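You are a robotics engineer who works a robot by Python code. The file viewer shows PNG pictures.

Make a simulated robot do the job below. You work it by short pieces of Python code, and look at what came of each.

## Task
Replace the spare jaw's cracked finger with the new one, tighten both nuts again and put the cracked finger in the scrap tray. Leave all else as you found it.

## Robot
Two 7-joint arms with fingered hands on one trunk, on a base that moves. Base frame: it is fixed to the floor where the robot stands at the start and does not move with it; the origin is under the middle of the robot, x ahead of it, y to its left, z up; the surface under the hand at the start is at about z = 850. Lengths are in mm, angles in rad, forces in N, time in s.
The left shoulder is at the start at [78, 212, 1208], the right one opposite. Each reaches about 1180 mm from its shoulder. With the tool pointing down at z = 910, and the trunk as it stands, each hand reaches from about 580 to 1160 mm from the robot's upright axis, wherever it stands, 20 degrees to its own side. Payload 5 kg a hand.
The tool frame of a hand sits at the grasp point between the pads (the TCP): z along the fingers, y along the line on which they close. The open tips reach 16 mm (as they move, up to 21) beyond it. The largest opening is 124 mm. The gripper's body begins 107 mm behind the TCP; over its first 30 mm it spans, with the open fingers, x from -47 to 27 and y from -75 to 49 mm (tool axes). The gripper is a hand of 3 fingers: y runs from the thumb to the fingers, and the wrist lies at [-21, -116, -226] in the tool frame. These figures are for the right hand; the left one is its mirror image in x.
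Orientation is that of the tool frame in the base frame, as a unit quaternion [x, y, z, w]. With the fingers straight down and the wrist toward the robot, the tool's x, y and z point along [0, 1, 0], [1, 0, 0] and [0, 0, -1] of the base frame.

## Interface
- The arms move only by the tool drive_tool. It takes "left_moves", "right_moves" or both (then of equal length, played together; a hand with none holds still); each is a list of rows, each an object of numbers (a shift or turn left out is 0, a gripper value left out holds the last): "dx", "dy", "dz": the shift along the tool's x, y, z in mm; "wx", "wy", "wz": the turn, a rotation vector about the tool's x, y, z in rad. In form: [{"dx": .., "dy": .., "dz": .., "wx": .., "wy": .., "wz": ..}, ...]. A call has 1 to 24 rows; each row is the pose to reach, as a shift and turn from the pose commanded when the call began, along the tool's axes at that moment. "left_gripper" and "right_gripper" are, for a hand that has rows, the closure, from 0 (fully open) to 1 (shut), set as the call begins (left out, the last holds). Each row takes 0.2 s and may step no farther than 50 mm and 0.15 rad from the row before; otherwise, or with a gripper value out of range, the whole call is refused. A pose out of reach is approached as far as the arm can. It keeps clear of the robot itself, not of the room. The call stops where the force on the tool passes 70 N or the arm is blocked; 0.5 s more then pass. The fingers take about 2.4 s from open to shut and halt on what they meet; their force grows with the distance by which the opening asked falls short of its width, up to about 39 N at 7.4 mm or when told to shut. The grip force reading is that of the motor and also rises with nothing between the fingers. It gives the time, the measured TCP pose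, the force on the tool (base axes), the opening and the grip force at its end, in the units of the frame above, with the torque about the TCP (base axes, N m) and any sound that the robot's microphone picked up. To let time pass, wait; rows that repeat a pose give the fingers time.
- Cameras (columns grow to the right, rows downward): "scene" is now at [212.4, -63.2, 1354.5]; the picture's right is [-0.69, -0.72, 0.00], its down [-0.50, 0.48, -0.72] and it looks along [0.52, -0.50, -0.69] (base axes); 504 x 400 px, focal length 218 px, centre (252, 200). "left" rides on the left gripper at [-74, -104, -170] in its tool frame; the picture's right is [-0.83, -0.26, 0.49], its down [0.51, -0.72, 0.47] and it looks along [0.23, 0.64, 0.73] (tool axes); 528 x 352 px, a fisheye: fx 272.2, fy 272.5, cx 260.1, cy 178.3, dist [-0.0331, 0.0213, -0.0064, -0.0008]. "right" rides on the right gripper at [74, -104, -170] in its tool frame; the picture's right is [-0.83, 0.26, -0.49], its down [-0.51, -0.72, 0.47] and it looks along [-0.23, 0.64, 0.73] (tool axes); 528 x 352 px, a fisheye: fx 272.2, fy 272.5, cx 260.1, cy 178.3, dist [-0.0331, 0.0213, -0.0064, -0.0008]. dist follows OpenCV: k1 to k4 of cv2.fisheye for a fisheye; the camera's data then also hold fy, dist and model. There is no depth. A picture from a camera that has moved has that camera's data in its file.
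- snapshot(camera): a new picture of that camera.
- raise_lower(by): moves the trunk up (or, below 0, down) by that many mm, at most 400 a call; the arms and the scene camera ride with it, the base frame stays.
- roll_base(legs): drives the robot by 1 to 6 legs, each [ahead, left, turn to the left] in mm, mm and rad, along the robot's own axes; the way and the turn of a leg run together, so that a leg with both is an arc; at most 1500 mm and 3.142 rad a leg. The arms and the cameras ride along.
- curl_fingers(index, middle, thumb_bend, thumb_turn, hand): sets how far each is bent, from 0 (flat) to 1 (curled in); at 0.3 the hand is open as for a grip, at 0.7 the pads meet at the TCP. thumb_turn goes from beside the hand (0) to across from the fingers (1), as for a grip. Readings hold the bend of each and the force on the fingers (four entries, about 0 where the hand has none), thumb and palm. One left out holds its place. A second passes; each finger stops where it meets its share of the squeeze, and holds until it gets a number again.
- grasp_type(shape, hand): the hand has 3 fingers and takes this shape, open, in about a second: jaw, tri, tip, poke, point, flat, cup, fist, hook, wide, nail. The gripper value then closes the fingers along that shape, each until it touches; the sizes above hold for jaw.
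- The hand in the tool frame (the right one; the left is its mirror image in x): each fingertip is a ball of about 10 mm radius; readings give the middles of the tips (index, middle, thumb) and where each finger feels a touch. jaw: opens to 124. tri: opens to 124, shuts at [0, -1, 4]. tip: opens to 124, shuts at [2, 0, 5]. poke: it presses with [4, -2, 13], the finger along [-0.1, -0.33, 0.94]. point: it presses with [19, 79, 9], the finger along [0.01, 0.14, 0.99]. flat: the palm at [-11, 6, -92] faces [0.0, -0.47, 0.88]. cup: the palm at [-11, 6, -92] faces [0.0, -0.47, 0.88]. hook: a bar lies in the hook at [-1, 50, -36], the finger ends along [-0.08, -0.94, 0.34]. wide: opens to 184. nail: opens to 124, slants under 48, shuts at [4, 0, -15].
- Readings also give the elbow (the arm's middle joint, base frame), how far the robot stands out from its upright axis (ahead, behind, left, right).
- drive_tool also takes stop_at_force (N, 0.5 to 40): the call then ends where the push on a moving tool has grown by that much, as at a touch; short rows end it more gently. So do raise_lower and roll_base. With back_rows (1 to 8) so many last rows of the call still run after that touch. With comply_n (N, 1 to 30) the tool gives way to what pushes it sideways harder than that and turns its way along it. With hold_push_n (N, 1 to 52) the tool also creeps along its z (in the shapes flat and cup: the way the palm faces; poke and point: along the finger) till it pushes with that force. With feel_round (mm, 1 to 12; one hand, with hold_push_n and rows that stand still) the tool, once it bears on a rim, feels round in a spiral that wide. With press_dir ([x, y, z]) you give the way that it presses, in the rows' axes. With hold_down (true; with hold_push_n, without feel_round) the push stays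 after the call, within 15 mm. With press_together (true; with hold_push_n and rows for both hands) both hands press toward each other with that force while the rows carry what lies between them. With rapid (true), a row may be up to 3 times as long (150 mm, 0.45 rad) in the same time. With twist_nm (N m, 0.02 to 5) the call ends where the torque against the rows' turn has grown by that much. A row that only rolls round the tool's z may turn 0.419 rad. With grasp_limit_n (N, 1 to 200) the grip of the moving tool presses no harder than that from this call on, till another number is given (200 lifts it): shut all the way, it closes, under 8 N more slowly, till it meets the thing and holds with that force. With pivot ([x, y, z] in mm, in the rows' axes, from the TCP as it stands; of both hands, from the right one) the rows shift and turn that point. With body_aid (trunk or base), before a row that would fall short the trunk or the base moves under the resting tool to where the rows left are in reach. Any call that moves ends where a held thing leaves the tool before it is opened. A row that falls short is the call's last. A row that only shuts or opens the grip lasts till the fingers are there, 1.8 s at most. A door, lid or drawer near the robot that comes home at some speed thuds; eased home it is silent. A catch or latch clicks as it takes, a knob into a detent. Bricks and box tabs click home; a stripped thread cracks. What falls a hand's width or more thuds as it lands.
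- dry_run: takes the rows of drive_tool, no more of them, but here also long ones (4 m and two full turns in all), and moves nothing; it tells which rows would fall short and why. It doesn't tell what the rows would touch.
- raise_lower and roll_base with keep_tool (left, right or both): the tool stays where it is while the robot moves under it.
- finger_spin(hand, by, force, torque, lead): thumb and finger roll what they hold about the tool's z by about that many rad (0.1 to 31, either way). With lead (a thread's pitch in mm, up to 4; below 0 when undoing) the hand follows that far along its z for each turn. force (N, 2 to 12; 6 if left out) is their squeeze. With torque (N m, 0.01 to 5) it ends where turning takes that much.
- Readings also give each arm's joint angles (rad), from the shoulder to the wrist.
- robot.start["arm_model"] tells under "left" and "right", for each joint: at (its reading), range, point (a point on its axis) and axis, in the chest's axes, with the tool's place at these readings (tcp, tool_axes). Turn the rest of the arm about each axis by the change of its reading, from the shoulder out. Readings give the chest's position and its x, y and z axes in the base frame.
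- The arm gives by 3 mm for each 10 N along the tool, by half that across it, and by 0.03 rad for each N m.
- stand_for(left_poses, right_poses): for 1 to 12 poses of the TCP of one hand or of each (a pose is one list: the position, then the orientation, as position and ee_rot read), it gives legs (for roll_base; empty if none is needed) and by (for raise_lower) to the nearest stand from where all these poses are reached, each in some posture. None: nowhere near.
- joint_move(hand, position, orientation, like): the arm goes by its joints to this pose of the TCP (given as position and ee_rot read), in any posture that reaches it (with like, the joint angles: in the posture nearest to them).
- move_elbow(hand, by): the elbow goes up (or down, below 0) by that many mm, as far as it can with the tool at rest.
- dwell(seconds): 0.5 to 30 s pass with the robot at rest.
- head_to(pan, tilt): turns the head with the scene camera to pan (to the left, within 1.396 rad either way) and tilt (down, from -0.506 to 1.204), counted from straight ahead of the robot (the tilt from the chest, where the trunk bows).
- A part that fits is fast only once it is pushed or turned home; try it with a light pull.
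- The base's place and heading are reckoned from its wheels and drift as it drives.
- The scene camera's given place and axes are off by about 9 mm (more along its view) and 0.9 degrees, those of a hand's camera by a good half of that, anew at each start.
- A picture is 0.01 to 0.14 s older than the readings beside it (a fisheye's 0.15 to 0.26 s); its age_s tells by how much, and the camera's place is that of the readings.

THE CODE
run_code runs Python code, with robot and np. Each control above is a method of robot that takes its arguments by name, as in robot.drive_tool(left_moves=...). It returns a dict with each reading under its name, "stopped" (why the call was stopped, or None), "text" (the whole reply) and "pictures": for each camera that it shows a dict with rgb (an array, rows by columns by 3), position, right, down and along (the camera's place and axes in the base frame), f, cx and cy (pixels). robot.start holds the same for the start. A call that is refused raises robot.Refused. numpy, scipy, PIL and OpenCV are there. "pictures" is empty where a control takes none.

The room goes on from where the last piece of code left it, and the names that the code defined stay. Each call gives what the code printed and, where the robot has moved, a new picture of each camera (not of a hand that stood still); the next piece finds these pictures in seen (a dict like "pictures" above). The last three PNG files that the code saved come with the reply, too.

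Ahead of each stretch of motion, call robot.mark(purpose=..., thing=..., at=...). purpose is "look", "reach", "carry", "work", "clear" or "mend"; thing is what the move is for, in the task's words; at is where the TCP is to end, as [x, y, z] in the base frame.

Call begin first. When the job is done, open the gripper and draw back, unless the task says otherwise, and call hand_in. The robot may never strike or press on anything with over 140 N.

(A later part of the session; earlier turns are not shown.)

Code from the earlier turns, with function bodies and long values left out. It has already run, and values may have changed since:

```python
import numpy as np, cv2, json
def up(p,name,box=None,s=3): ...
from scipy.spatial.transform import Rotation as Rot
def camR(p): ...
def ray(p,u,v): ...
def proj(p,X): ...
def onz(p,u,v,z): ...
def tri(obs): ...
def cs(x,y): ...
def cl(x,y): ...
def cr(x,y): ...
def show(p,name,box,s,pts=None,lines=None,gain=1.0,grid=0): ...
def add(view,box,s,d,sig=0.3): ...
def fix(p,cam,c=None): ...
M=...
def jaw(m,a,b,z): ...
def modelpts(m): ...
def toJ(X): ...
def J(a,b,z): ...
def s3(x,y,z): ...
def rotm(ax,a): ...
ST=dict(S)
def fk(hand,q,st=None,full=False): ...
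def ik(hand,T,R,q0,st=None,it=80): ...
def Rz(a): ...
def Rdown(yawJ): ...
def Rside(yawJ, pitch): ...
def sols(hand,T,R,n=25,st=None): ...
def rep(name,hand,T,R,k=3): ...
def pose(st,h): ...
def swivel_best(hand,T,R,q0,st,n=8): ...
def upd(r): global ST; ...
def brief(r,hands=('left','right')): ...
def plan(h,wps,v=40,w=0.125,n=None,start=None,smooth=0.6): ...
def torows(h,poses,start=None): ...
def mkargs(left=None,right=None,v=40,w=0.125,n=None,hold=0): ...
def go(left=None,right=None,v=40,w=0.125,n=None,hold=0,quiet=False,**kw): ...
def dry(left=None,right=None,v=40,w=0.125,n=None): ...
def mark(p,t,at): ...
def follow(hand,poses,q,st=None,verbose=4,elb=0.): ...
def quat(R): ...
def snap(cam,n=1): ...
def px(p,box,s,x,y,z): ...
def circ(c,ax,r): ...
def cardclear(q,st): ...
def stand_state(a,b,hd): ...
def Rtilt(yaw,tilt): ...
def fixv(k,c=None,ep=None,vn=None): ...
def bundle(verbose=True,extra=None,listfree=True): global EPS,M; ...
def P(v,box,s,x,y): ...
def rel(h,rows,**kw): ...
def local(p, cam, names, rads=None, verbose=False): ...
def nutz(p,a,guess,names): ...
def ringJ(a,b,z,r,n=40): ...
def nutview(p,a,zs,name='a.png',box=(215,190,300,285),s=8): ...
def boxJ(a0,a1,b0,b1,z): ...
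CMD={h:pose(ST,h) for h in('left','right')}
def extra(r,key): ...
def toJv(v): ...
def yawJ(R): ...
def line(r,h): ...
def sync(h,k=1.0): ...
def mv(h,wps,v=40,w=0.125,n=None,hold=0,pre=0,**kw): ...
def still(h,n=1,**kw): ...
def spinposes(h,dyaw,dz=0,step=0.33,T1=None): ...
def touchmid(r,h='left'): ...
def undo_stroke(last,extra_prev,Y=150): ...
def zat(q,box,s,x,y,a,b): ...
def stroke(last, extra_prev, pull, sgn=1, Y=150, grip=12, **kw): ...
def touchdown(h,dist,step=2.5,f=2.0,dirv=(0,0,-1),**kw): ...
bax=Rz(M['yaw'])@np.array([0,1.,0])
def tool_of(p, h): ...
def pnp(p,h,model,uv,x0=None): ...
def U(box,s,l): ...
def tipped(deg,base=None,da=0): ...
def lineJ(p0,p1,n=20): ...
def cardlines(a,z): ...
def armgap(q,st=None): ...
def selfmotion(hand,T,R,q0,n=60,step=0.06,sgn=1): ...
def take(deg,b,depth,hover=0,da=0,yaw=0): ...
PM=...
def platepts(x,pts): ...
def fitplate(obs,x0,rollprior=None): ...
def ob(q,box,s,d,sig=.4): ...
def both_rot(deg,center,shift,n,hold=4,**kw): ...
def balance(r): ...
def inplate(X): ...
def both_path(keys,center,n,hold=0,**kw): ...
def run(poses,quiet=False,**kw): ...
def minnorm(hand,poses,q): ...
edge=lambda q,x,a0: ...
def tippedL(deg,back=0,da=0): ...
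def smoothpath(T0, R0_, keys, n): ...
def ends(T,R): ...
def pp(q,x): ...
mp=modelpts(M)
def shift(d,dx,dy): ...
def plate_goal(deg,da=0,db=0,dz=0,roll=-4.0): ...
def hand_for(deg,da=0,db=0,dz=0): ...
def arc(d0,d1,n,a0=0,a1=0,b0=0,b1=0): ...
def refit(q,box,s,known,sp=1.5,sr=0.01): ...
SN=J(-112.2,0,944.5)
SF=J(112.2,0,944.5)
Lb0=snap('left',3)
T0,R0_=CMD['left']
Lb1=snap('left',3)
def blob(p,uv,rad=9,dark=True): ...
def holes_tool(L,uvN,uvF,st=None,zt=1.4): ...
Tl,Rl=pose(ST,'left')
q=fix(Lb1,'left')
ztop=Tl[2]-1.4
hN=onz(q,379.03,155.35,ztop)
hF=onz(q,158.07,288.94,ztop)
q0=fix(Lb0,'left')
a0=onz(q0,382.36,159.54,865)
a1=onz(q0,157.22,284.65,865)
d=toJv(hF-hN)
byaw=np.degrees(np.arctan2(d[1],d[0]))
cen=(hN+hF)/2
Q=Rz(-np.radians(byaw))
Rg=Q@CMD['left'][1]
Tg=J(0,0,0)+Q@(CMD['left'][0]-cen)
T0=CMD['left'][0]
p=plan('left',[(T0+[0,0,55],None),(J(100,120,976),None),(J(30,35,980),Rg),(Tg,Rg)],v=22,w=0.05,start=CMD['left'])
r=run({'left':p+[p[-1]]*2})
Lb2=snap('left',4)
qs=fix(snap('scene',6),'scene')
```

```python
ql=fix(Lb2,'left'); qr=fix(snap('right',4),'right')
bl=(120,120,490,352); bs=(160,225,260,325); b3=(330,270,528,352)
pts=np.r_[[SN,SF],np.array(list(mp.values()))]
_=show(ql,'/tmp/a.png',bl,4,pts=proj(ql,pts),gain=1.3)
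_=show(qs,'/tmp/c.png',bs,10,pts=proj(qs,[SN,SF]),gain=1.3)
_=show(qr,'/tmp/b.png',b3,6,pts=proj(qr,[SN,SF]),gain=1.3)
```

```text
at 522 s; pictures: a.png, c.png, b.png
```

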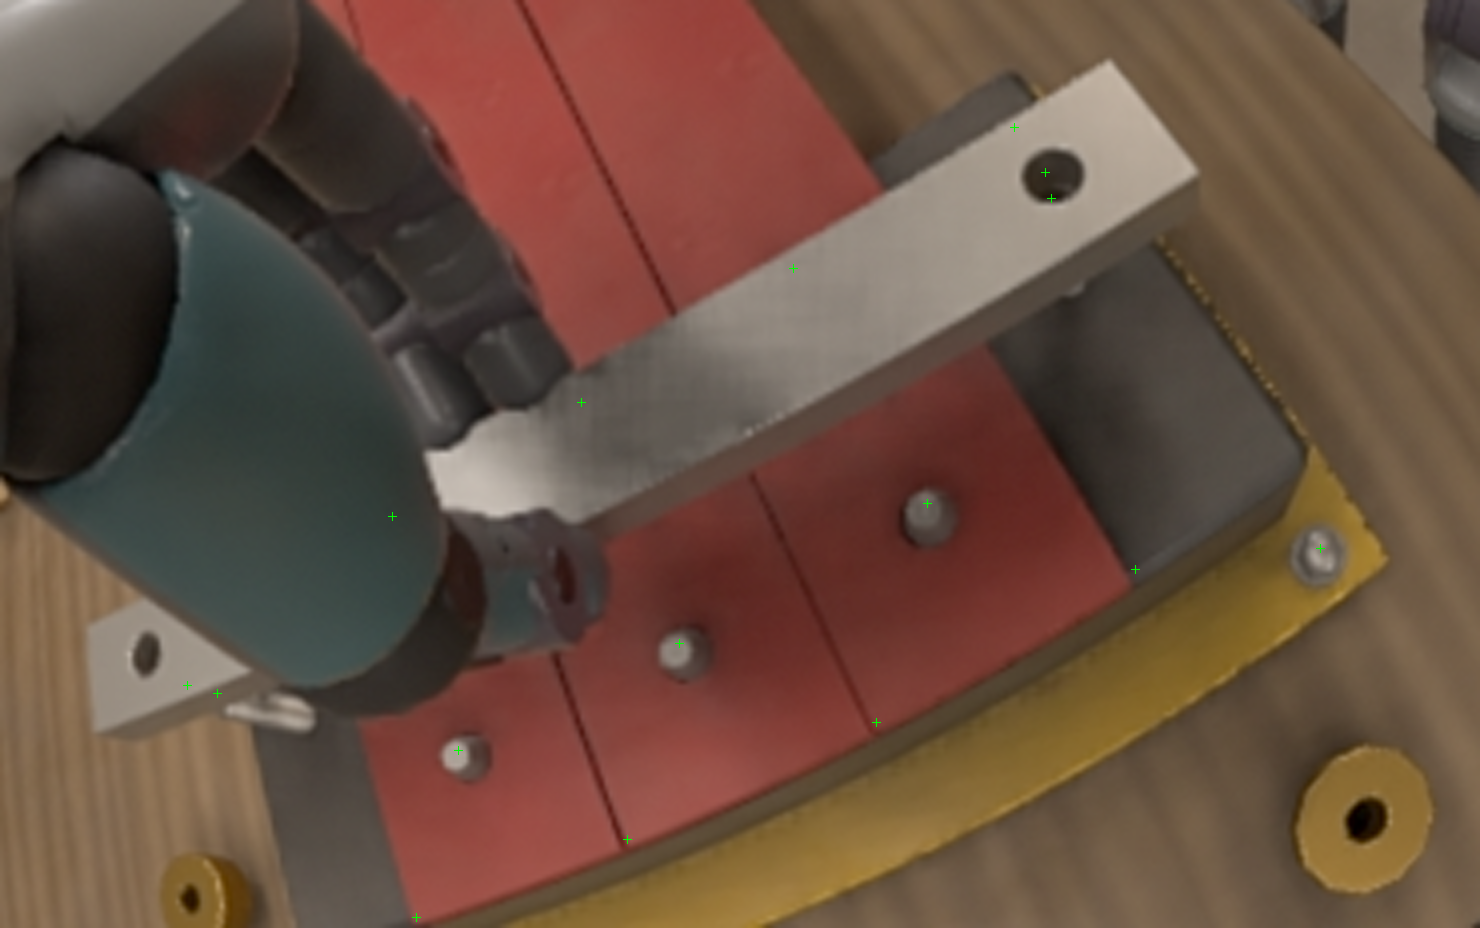

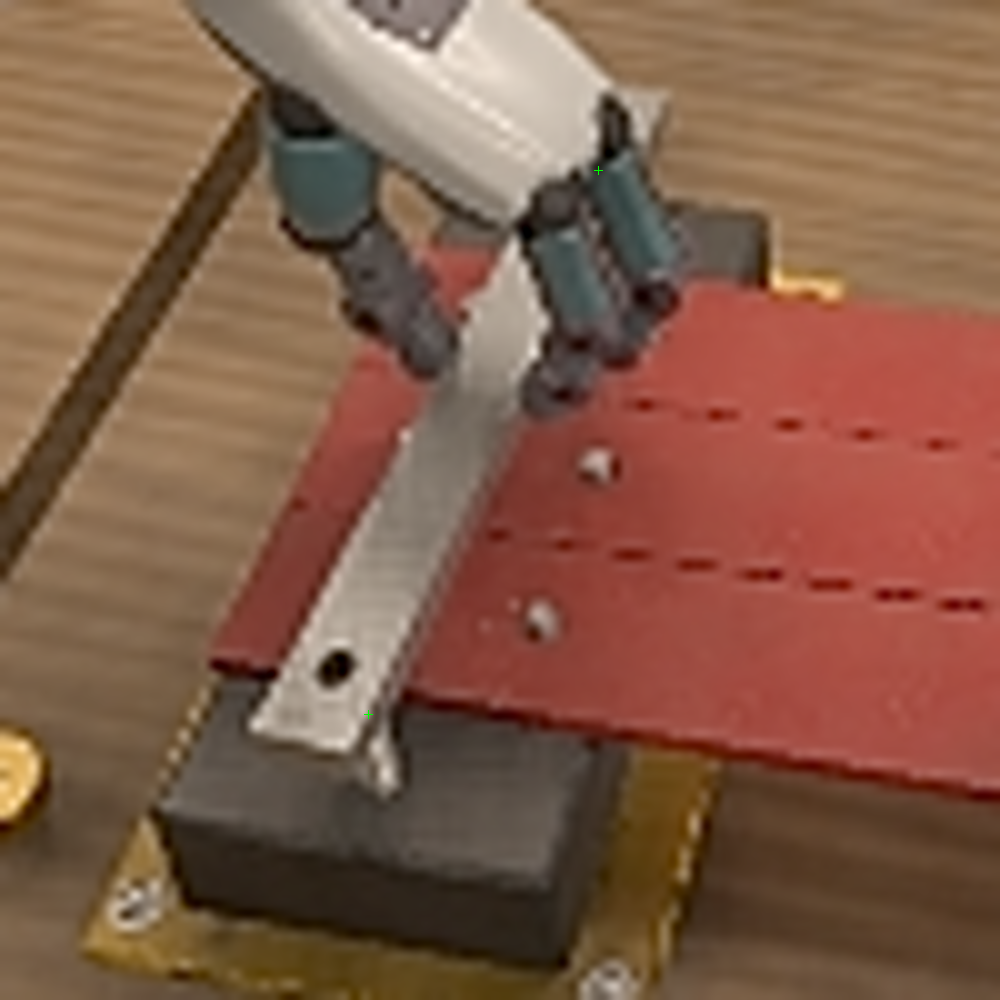

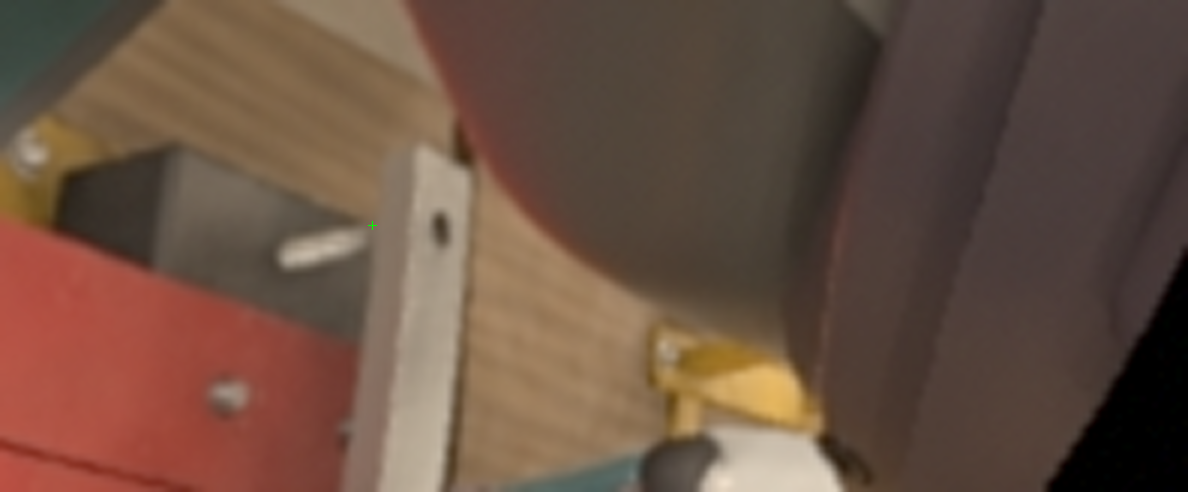

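```python
BM={'hN':(-112.2,0,0),'hF':(112.2,0,0),'cNR':(-135,-14.5,0),'cNL':(-135,14.5,0),'cFR':(135,-14.5,0),'cFL':(135,14.5,0)}
PM.update(BM)
def barinfo(x):
    for n in('hN','hF'): print(n,'bottom',toJ(platepts(x,[np.array(PM[n])+[0,0,-14]])[0]))
ql2=refit(ql,bl,4,[(mp['pinN_L'],(927,514)),(mp['pinM_L'],(677,652)),(mp['pinF_L'],(457,757)),(mp['rootN'],(1131,589)),(mp['rootNM'],(873,735)),(mp['rootMF'],(623,850)),(mp['screwNL'],(1320,552)),(J(112.2,0,911),(305,716))],sp=2)
qs2=refit(qs,bs,10,[(mp['pinM_R'],(598,463)),(mp['pinN_R'],(540,617)),(mp['screwNL'],(138,903)),(mp['screwNR'],(608,985)),(mp['rootN'],(211,657))])
qr2=refit(qr,b3,6,[(mp['pinN_R'],(234,392)),(mp['screwNR'],(31,150)),(J(-112.2,0,911),(287,257))])
O=ob(ql2,bl,4,{'hN':(1053,175),'hF':(146,654)},.3)+ob(ql2,bl,4,{'cNR':(1110,61),'cNL':(1198,175),'cFR':(88,627),'cFL':(95,733)},.8)+ob(qs2,bs,10,{'hN':(335,667)},.25)+ob(qs2,bs,10,{'cFR':(668,92)},.6)+ob(qr2,b3,6,{'hN':(440,228)},.4)
xb=fitplate(O,np.array([0,0,967.,0,0,0])); barinfo(xb)
print('zplane',[ (z,px(ql2,bl,4,1053,175,z),px(ql2,bl,4,146,654,z)) for z in(965,967,969)])
```

```text
cam corr [1.41, -5.16, 1.84] [-0.79, -0.17, 0.13] res [[-0.5, 0.3], [-0.2, 0.4], [-0.2, 0.1], [0.6, -1.5], [0.0, -0.3], [0.3, -0.5], [-0.0, 1.3], [-0.0, 0.3]]
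cam corr [0.01, -0.03, -0.12] [0.09, -0.06, -0.13] res [[-0.1, -0.2], [0.1, -0.2], [0.0, -0.3], [0.0, 0.2], [-0.1, 0.4]]
cam corr [0.1, -0.19, -0.08] [0.14, -0.32, -0.53] res [[0.3, 0.2], [-0.1, 0.1], [-0.2, -0.3]]
plate at holes [  0.2  -1.2 966.3] rot deg [-0.58, -0.09, -3.53] res [('hN', [-0.0, 0.2]), ('hF', [-0.1, 0.1]), ('cNR', [0.5, -0.6]), ('cNL', [0.4, -0.9]), ('cFR', [-0.3, 0.0]), ('cFL', [0.3, -0.2]), ('hN', [0.3, 0.1]), ('cFR', [0.5, 0.5]), ('hN', [0.2, 0.2])]
hN bottom [-111.7    5.6  952.1]
hF bottom [112.2  -8.2 952.5]
zplane [(965, array([-112.1,    5. ,  965. ]), array([113.8,  -9.1, 965. ])), (967, array([-111.7,    6.1,  967. ]), array([111.6,  -7.8, 967. ])), (969, array([-111.2,    7.2,  969. ]), array([109.4,  -6.6, 969. ]))]
at 522 s; pictures: none, as the robot has not moved
```

```python
def bar_move(x,goal,pitch=0.0,n=6,hold=2,**kw):
    # move so that the bar's top centre goes to goal (jaw frame), along the studs' line; pitch>0: near end lower
    Rb=Rz(M['yaw'])@Rot.from_rotvec(x[3:]).as_matrix(); d=toJv(Rb[:,0]); yaw=np.arctan2(d[1],d[0]); pt=np.arcsin(d[2])
    Q=rotm(bax,-(np.radians(pitch)-pt))@Rz(-yaw); T0,R0_=CMD['left']; C=J(*x[:3])
    T1=J(*goal)+Q@(T0-C); p=plan('left',[(T1,Q@R0_)],n=n,start=CMD['left'])
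    return run({'left':p+[p[-1]]*hold},**kw)
r=bar_move(xb,(0,0,962.3),pitch=0.6,n=7); print(r['left_fingertips'])
def look():
    global ql,qs,qr
    ql=fix(snap('left',4),'left'); qs=fix(snap('scene',6),'scene'); qr=fix(snap('right',4),'right')
    _=show(ql,'/tmp/a.png',bl,4,gain=1.3); _=show(qs,'/tmp/c.png',bs,10,gain=1.3); _=show(qr,'/tmp/b.png',b3,6,gain=1.3)
look()
```

```text
t524 l J [ -0.3   0.5 964.2] yaw -89.1 tilt [0.5 0.3] F [-0.4 -0.9 -8.5] mF [-0.66, -0.02, -8.64] Tq [-0.02, -0.03, 0.0] w 20.8 g 37.9 touch [[-4.2, 14.0, 4.8], [16.3, 13.9, 4.9], [3.2, -15.7, 2.5]] elz 1099 
[[-4.2, 20.9, 4.9], [16.3, 21.1, 4.4], [2.8, -23.1, 3.1]]
at 524 s; pictures: scene, left, a.png, c.png, b.png
```

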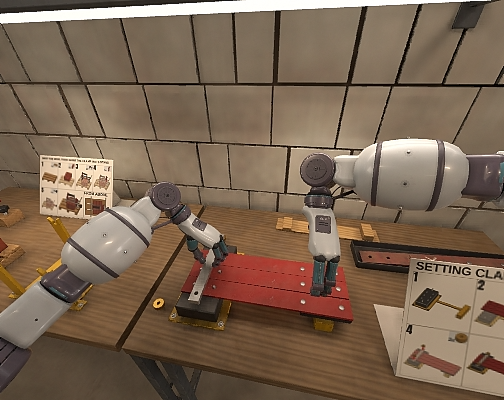

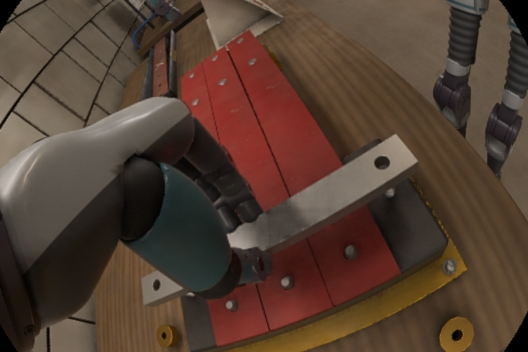

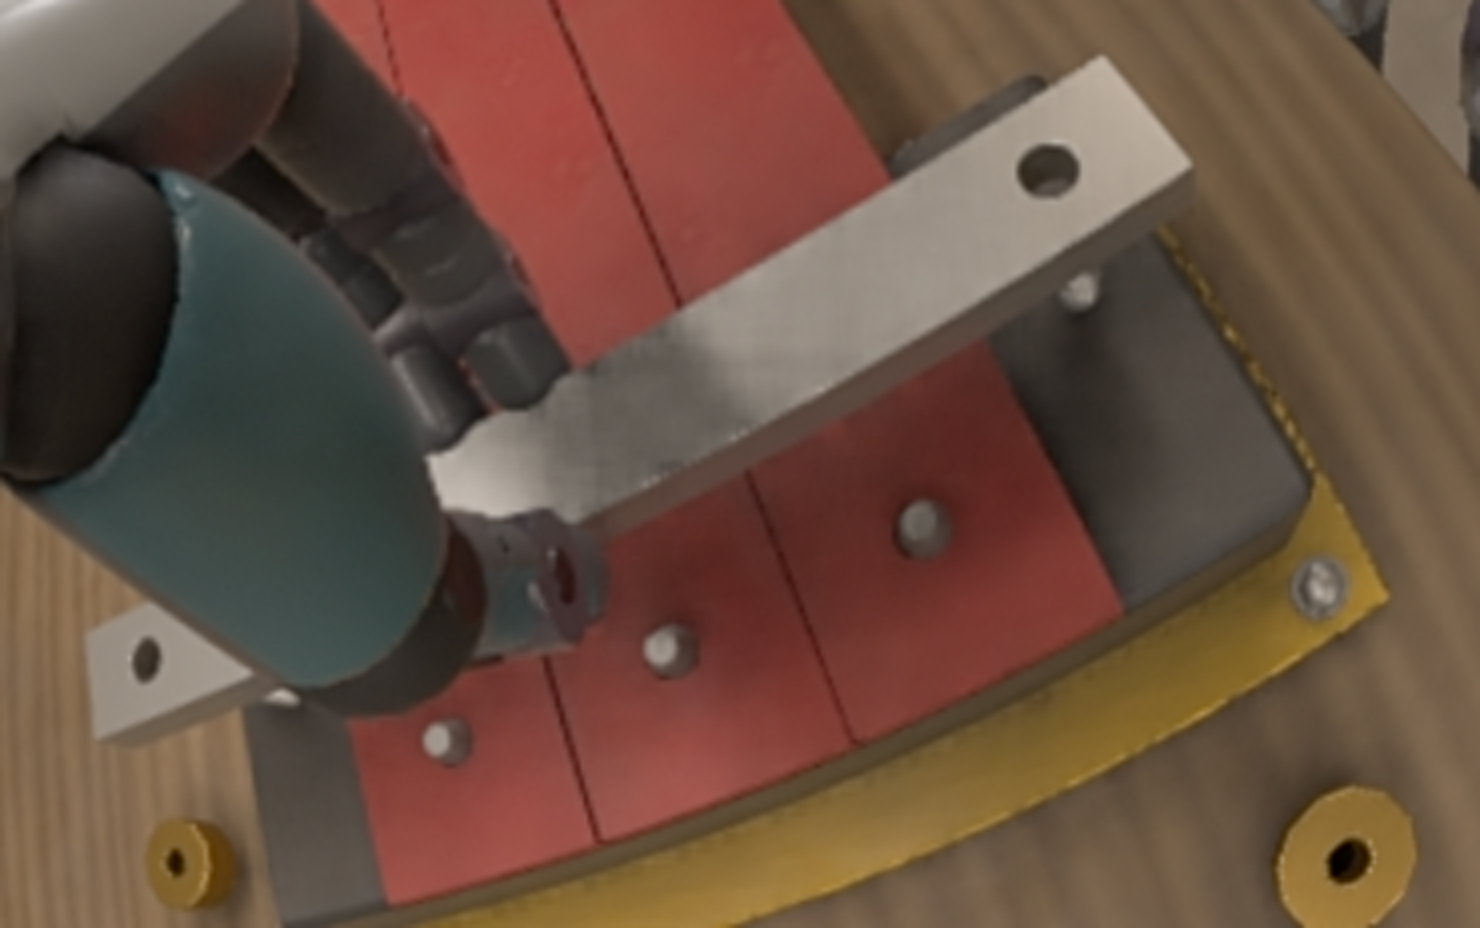

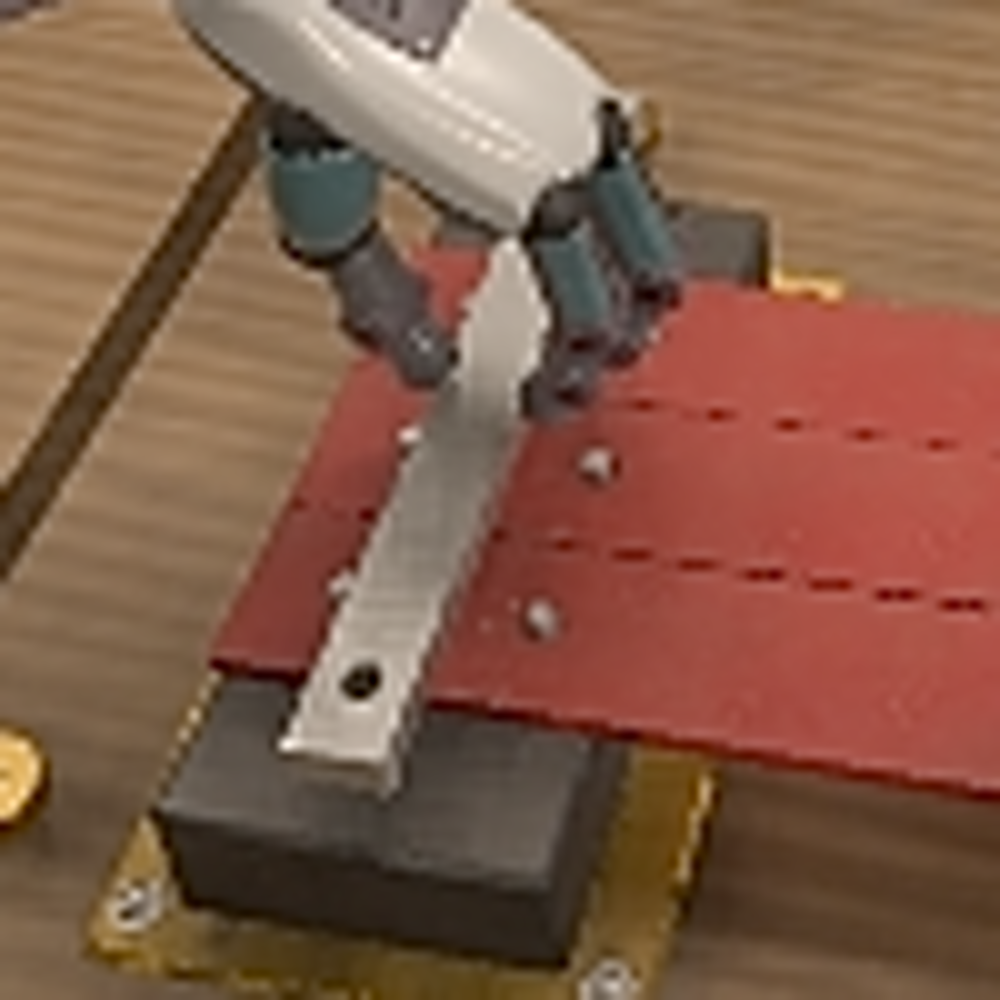

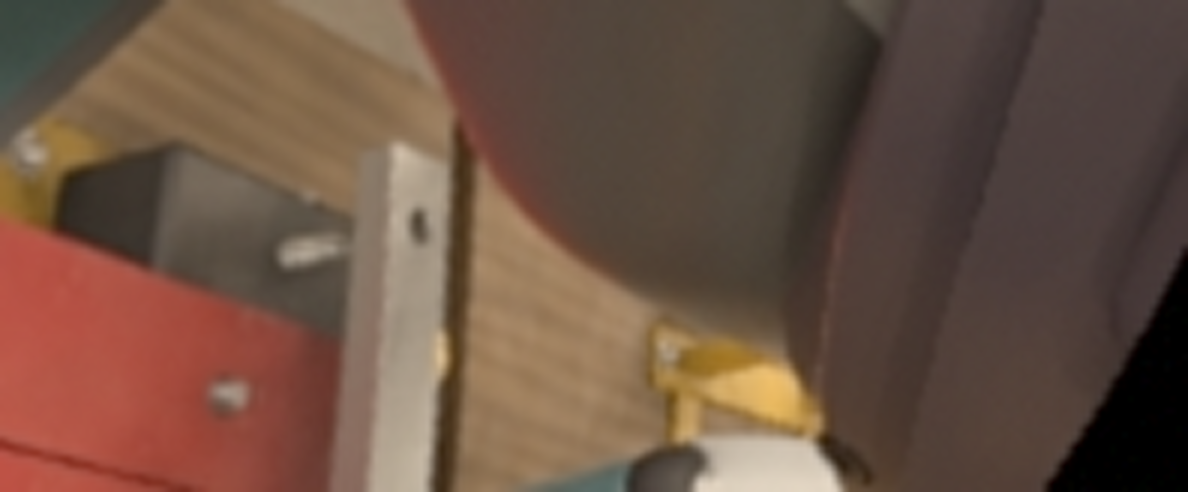

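```python
def bright(p,uv,rad=5):
    for _ in range(3):
        u,v=np.round(uv).astype(int); im=p['rgb'][v-rad:v+rad+1,u-rad:u+rad+1].astype(float); g=im[...,2]/(im[...,0]+1)
        yy,xx=np.mgrid[-rad:rad+1,-rad:rad+1]; w=np.clip((g-np.percentile(g,30)-.08),0,.3)*(xx**2+yy**2<=rad**2)
        uv=np.array([u+(w*xx).sum()/w.sum(),v+(w*yy).sum()/w.sum()])
    return uv
def rivs(q,box,s,names=('rivM1','rivF1','rivM2','rivF2')):
    out=[]
    for n in names:
        uv=bright(q,proj(q,[mp[n]])[0]); out.append((mp[n],((uv[0]-box[0]+.5)*s,(uv[1]-box[1]+.5)*s)))
    return out
ql2=refit(ql,bl,4,[(mp['pinN_L'],(921,522)),(mp['pinM_L'],(662,648)),(mp['pinF_L'],(438,742)),(mp['screwNL'],(1321,586)),(J(-112.2,0,911),(1081,293))]+rivs(ql,bl,4),sp=2)
qs2=refit(qs,bs,10,[(mp['pinM_R'],(598,463)),(mp['pinN_R'],(540,617)),(mp['screwNL'],(138,903)),(mp['screwNR'],(608,985)),(mp['rootN'],(211,657))])
qr2=refit(qr,b3,6,[(mp['pinN_R'],(234,392)),(mp['screwNR'],(31,150)),(J(-112.2,0,911),(287,257))])
O=ob(ql2,bl,4,{'hN':(1048,170),'hF':(147,659)},.3)+ob(ql2,bl,4,{'cNR':(1104,55),'cNL':(1194,166),'cFR':(88,634),'cFL':(96,740)},.8)+ob(qs2,bs,10,{'hN':(361,681)},.25)+ob(qr2,b3,6,{'hN':(419,224)},.4)
xb=fitplate(O,np.array([0,0,962.,0,0,0])); barinfo(xb)
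print(proj(ql2,[SN]),(np.array([1051,196])/4+bl[:2]-.5))
```

```text
cam corr [0.23, -0.24, 1.87] [0.02, 0.09, 0.01] res [[-0.1, 0.2], [0.2, 0.2], [0.1, -0.3], [-0.1, 0.2], [-0.0, -0.3], [0.0, 0.1], [-0.2, 0.1], [0.1, 0.0], [-0.0, -0.0]]
cam corr [0.01, -0.03, -0.11] [0.1, -0.06, -0.13] res [[-0.1, -0.1], [0.1, -0.2], [0.0, -0.3], [0.0, 0.2], [-0.1, 0.4]]
cam corr [0.1, -0.18, -0.1] [0.12, -0.31, -0.54] res [[0.3, 0.2], [-0.1, 0.1], [-0.2, -0.3]]
plate at holes [  0.7  -0.  962.5] rot deg [-0.92, -0.22, 0.49] res [('hN', [0.2, 0.0]), ('hF', [-0.0, 0.1]), ('cNR', [0.3, -0.1]), ('cNL', [-0.2, -0.6]), ('cFR', [-0.3, -0.2]), ('cFL', [0.3, -0.5]), ('hN', [0.2, -0.2]), ('hN', [-0.1, 0.5])]
hN bottom [-111.5   -1.2  948.1]
hF bottom [112.9   0.7 948.9]
[[385.9 174.2]] [382.2 168.5]
at 524 s; pictures: none, as the robot has not moved
```

```python
Rb=Rz(M['yaw'])@Rot.from_rotvec(xb[3:]).as_matrix()
Q=rotm(bax,-np.radians(0.3))@Rz(-np.radians(0.49)); T0,R0_=CMD['left']; C=J(*xb[:3])
T1=J(0,0.1,961)+Q@(T0-C); R1_=Q@R0_
p=[(T1+[0,0,.8],R1_),(T1,R1_)]+[(T1+[0,0,-z],R1_) for z in(1.2,2.4,3.6,4.8,6,7,7,7)]
r=run({'left':p},stop_at_force=3); print(r['left_fingertips']); look()
```

```text
t526 l J [ -0.8  -0.3 955.8] yaw -89.6 tilt [0.8 0.5] F [-0.5 -0.7 -8.6] mF [0.17, 0.18, -8.44] Tq [-0.04, 0.01, 0.0] w 20.8 g 37.9 touch [[-3.4, 13.9, 4.8], [15.7, 13.6, 4.7], [3.1, -15.5, 3.7]] elz 1095 
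[[-4.2, 20.9, 4.9], [16.3, 21.1, 4.4], [2.8, -23.1, 3.1]]
at 526 s; pictures: scene, left, a.png, c.png, b.png
```

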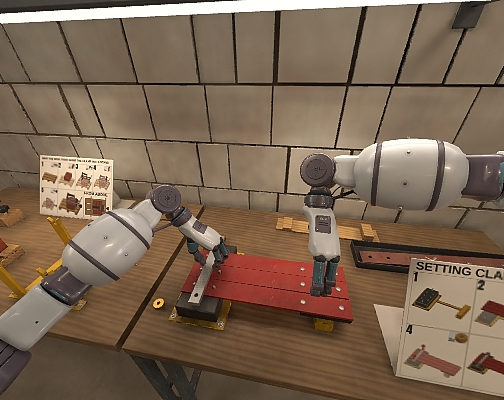

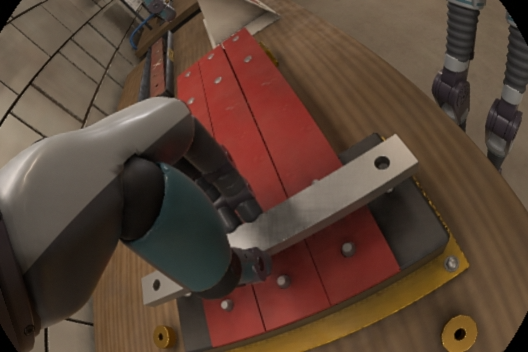

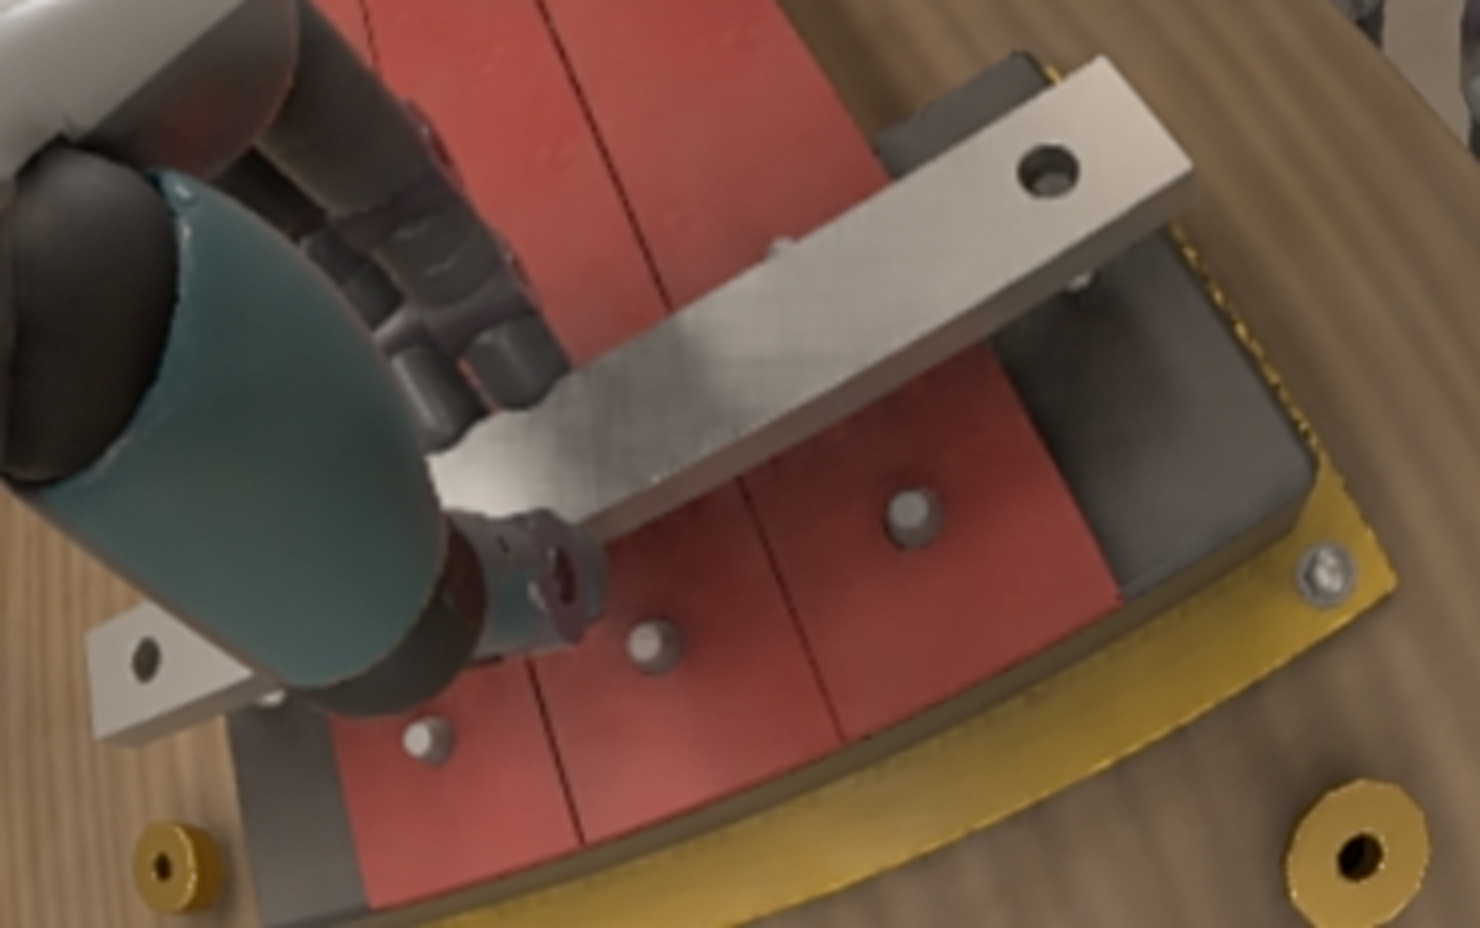

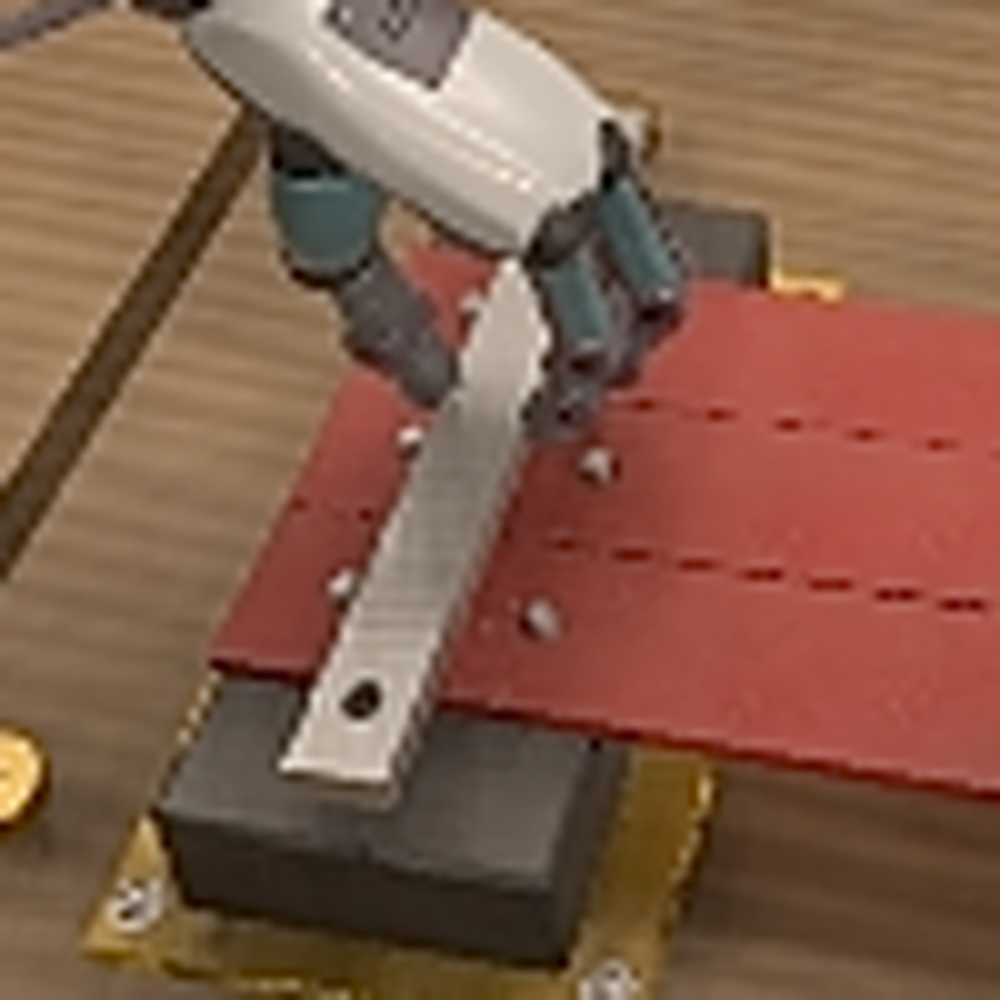

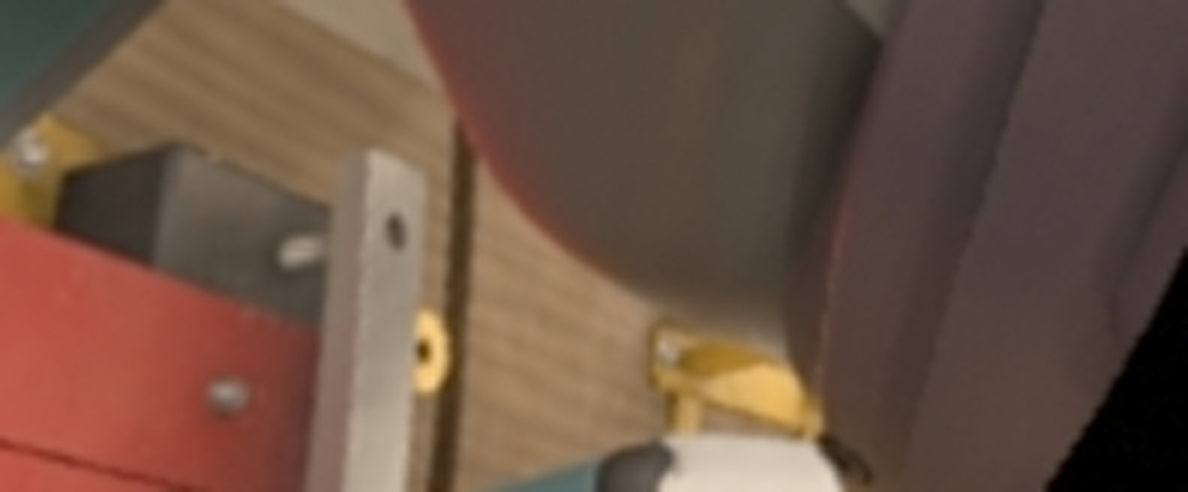

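```python
T0,R0_=CMD['left']; R1_=rotm(bax,np.radians(0.4))@R0_
p=[(T0+[0,0,-z],R1_) for z in(2,5,8,11,13.5,15.5,17,18.5,20,21.5,23)]
r=run({'left':p},stop_at_force=3.5); print(r['left_fingertips']); look()
```

```text
t528 l J [ -1.7  -1.1 943.8] yaw -89.6 tilt [0.4 0.2] F [-0.3  0.4 -9.5]  Tq [-0.05, 0.03, -0.03] w 18.9 g 38.1 touch [[-11.3, 15.0, 4.8], [18.5, 16.0, 5.2], [3.7, -13.7, 3.2]] elz 1090 STOP stopped in row 6 (left hand): the force on the tool changed by as much as was asked; the commanded pose now lies on the row's line, as far along as the tool got
   | stopped in row 6 (left hand): the force on the tool changed by as much as was asked; the commanded pose now lies on the row's line, as far along as the tool got
[[-11.9, 21.8, 6.9], [18.1, 21.6, 6.3], [4.0, -21.5, 2.3]]
at 527 s; pictures: scene, left, a.png, c.png, b.png
```

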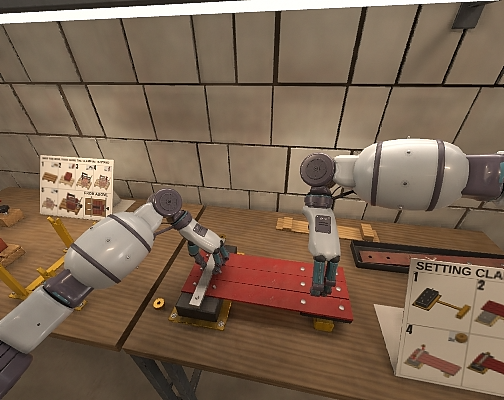

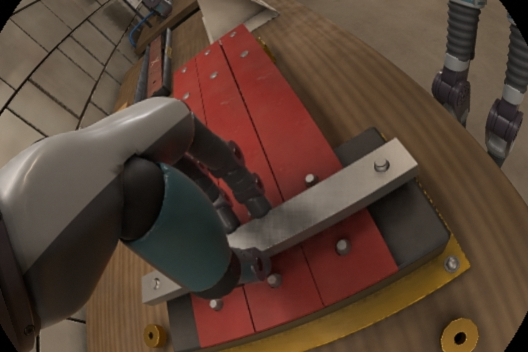

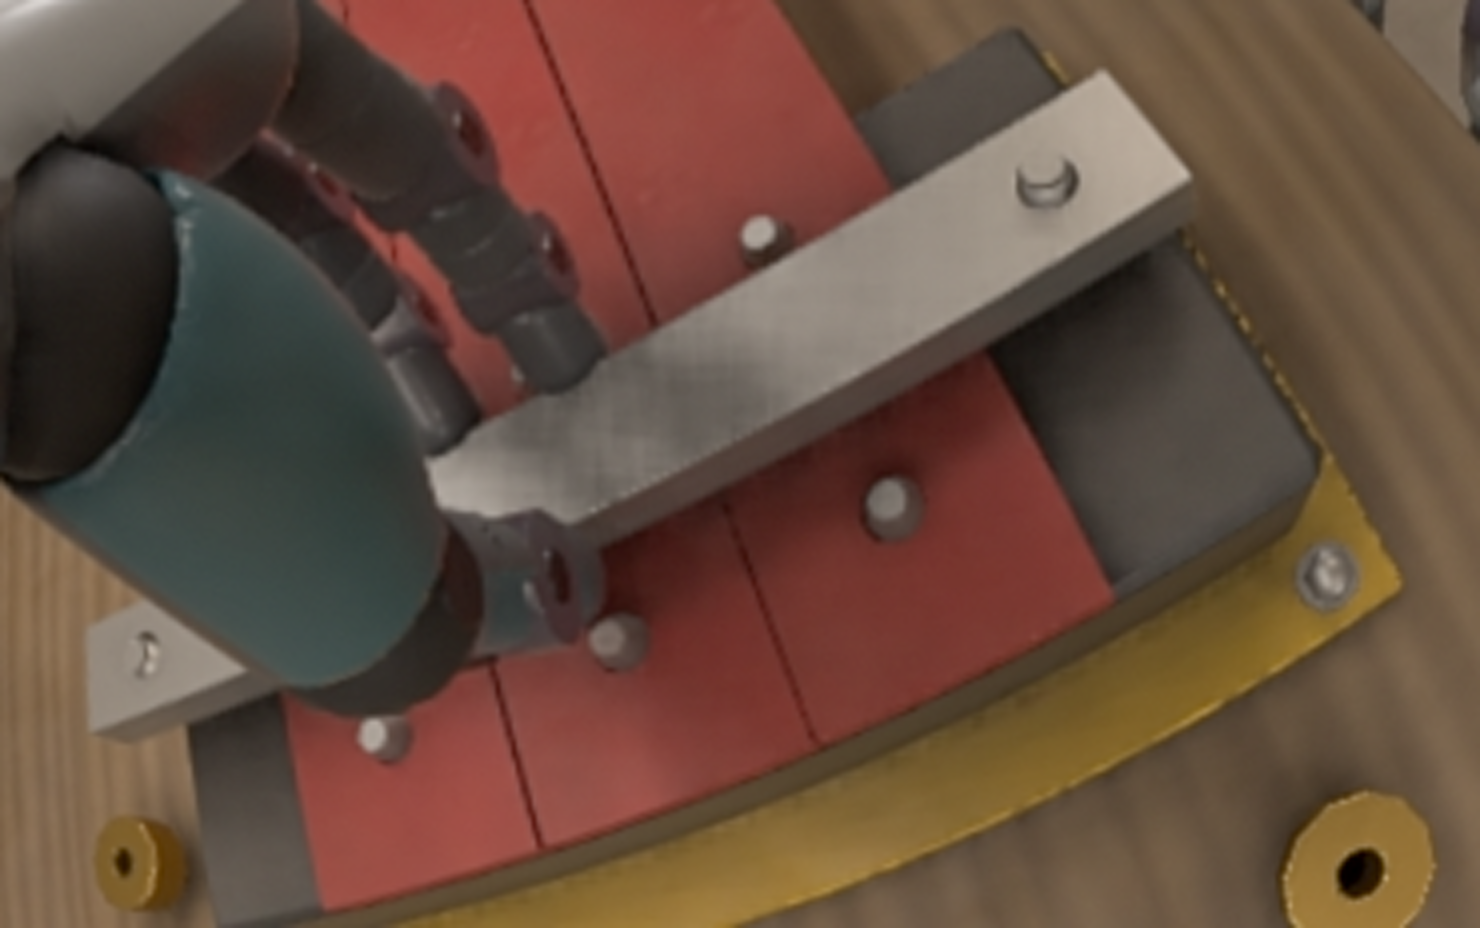

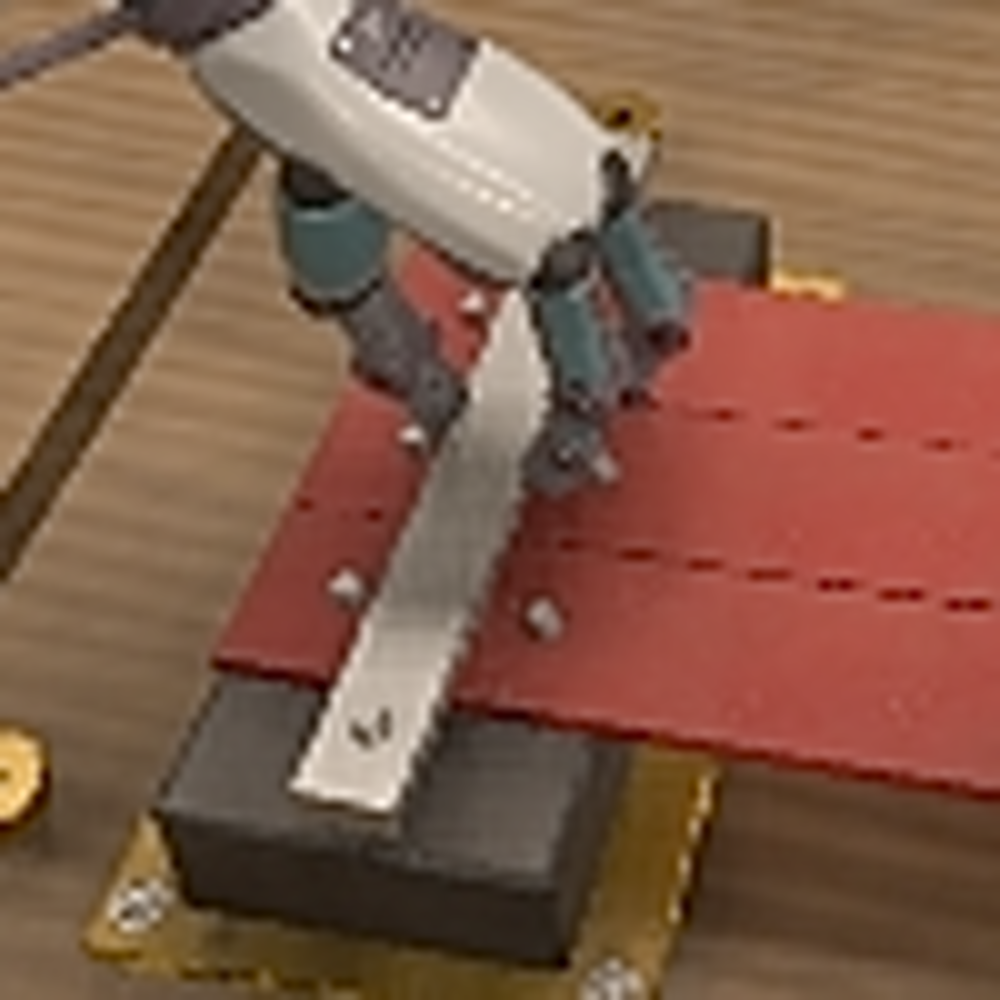

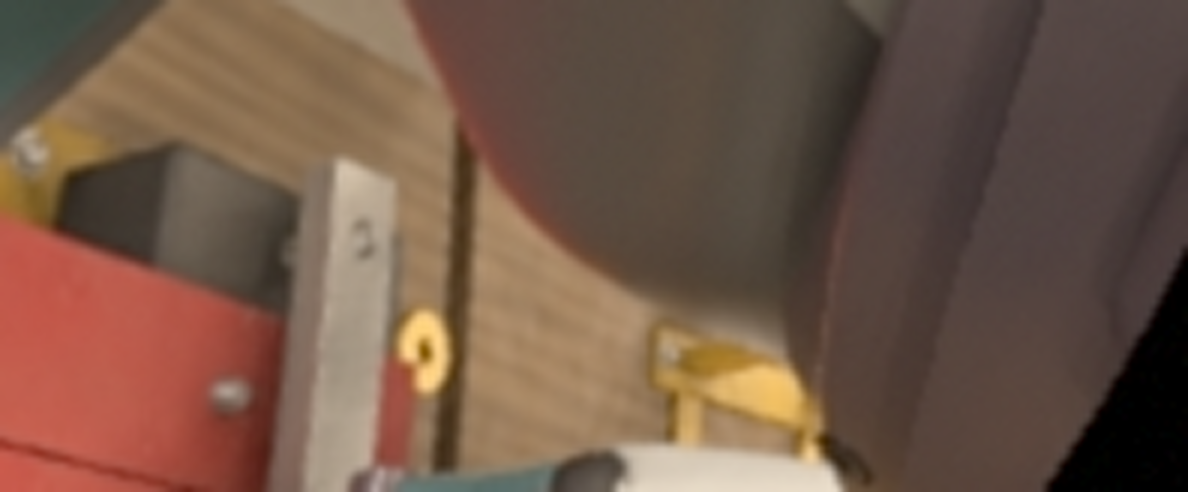

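```python
r=touchdown('left',10,step=1.5,f=6); print(r['left_fingertips'],toJ(CMD['left'][0]))
mark('clear','clamp bar',J(0,0,985))
r=still('left',left_gripper=0.6); print(r['text'].split('\n')[:3]); look()
```

```text
t529 l J [  0.2  -1.8 939.3] yaw -89.7 tilt [0.6 0.1] F [ 4.6 -0.1 -5.7]  Tq [-0.08, -0.03, -0.05] w 19.5 g 38.3 touch [[-12.5, 14.9, 6.8], [17.0, 14.9, 7.3], [0.6, -15.0, 4.3]] elz 1087 STOP stopped in row 7 (left hand): the force on the tool changed by as much as was asked; the commanded pose now lies on the row's line, as far along as the tool got
   | stopped in row 7 (left hand): the force on the tool changed by as much as was asked; the commanded pose now lies on the row's line, as far along as the tool got
[[-12.0, 21.9, 5.1], [16.8, 21.8, 5.2], [1.0, -22.0, 3.0]] [ -1.7  -1.1 939.3]
t532 l J [ -0.9  -1.5 940.9] yaw -89.7 tilt [0.5 0.3] F [ 0.6 -0.5  0.4] mF [0.75, -0.03, -0.44] Tq [0.02, 0.01, -0.01] w 51.4 g 0.1 touch None elz 1089 
['t: 532.0', 'left_position: [661.0, -223.0, 940.9]', 'left_ee_rot: [0.985, -0.17, 0.005, -0.002]']
at 532 s; pictures: scene, left, a.png, c.png, b.png
```

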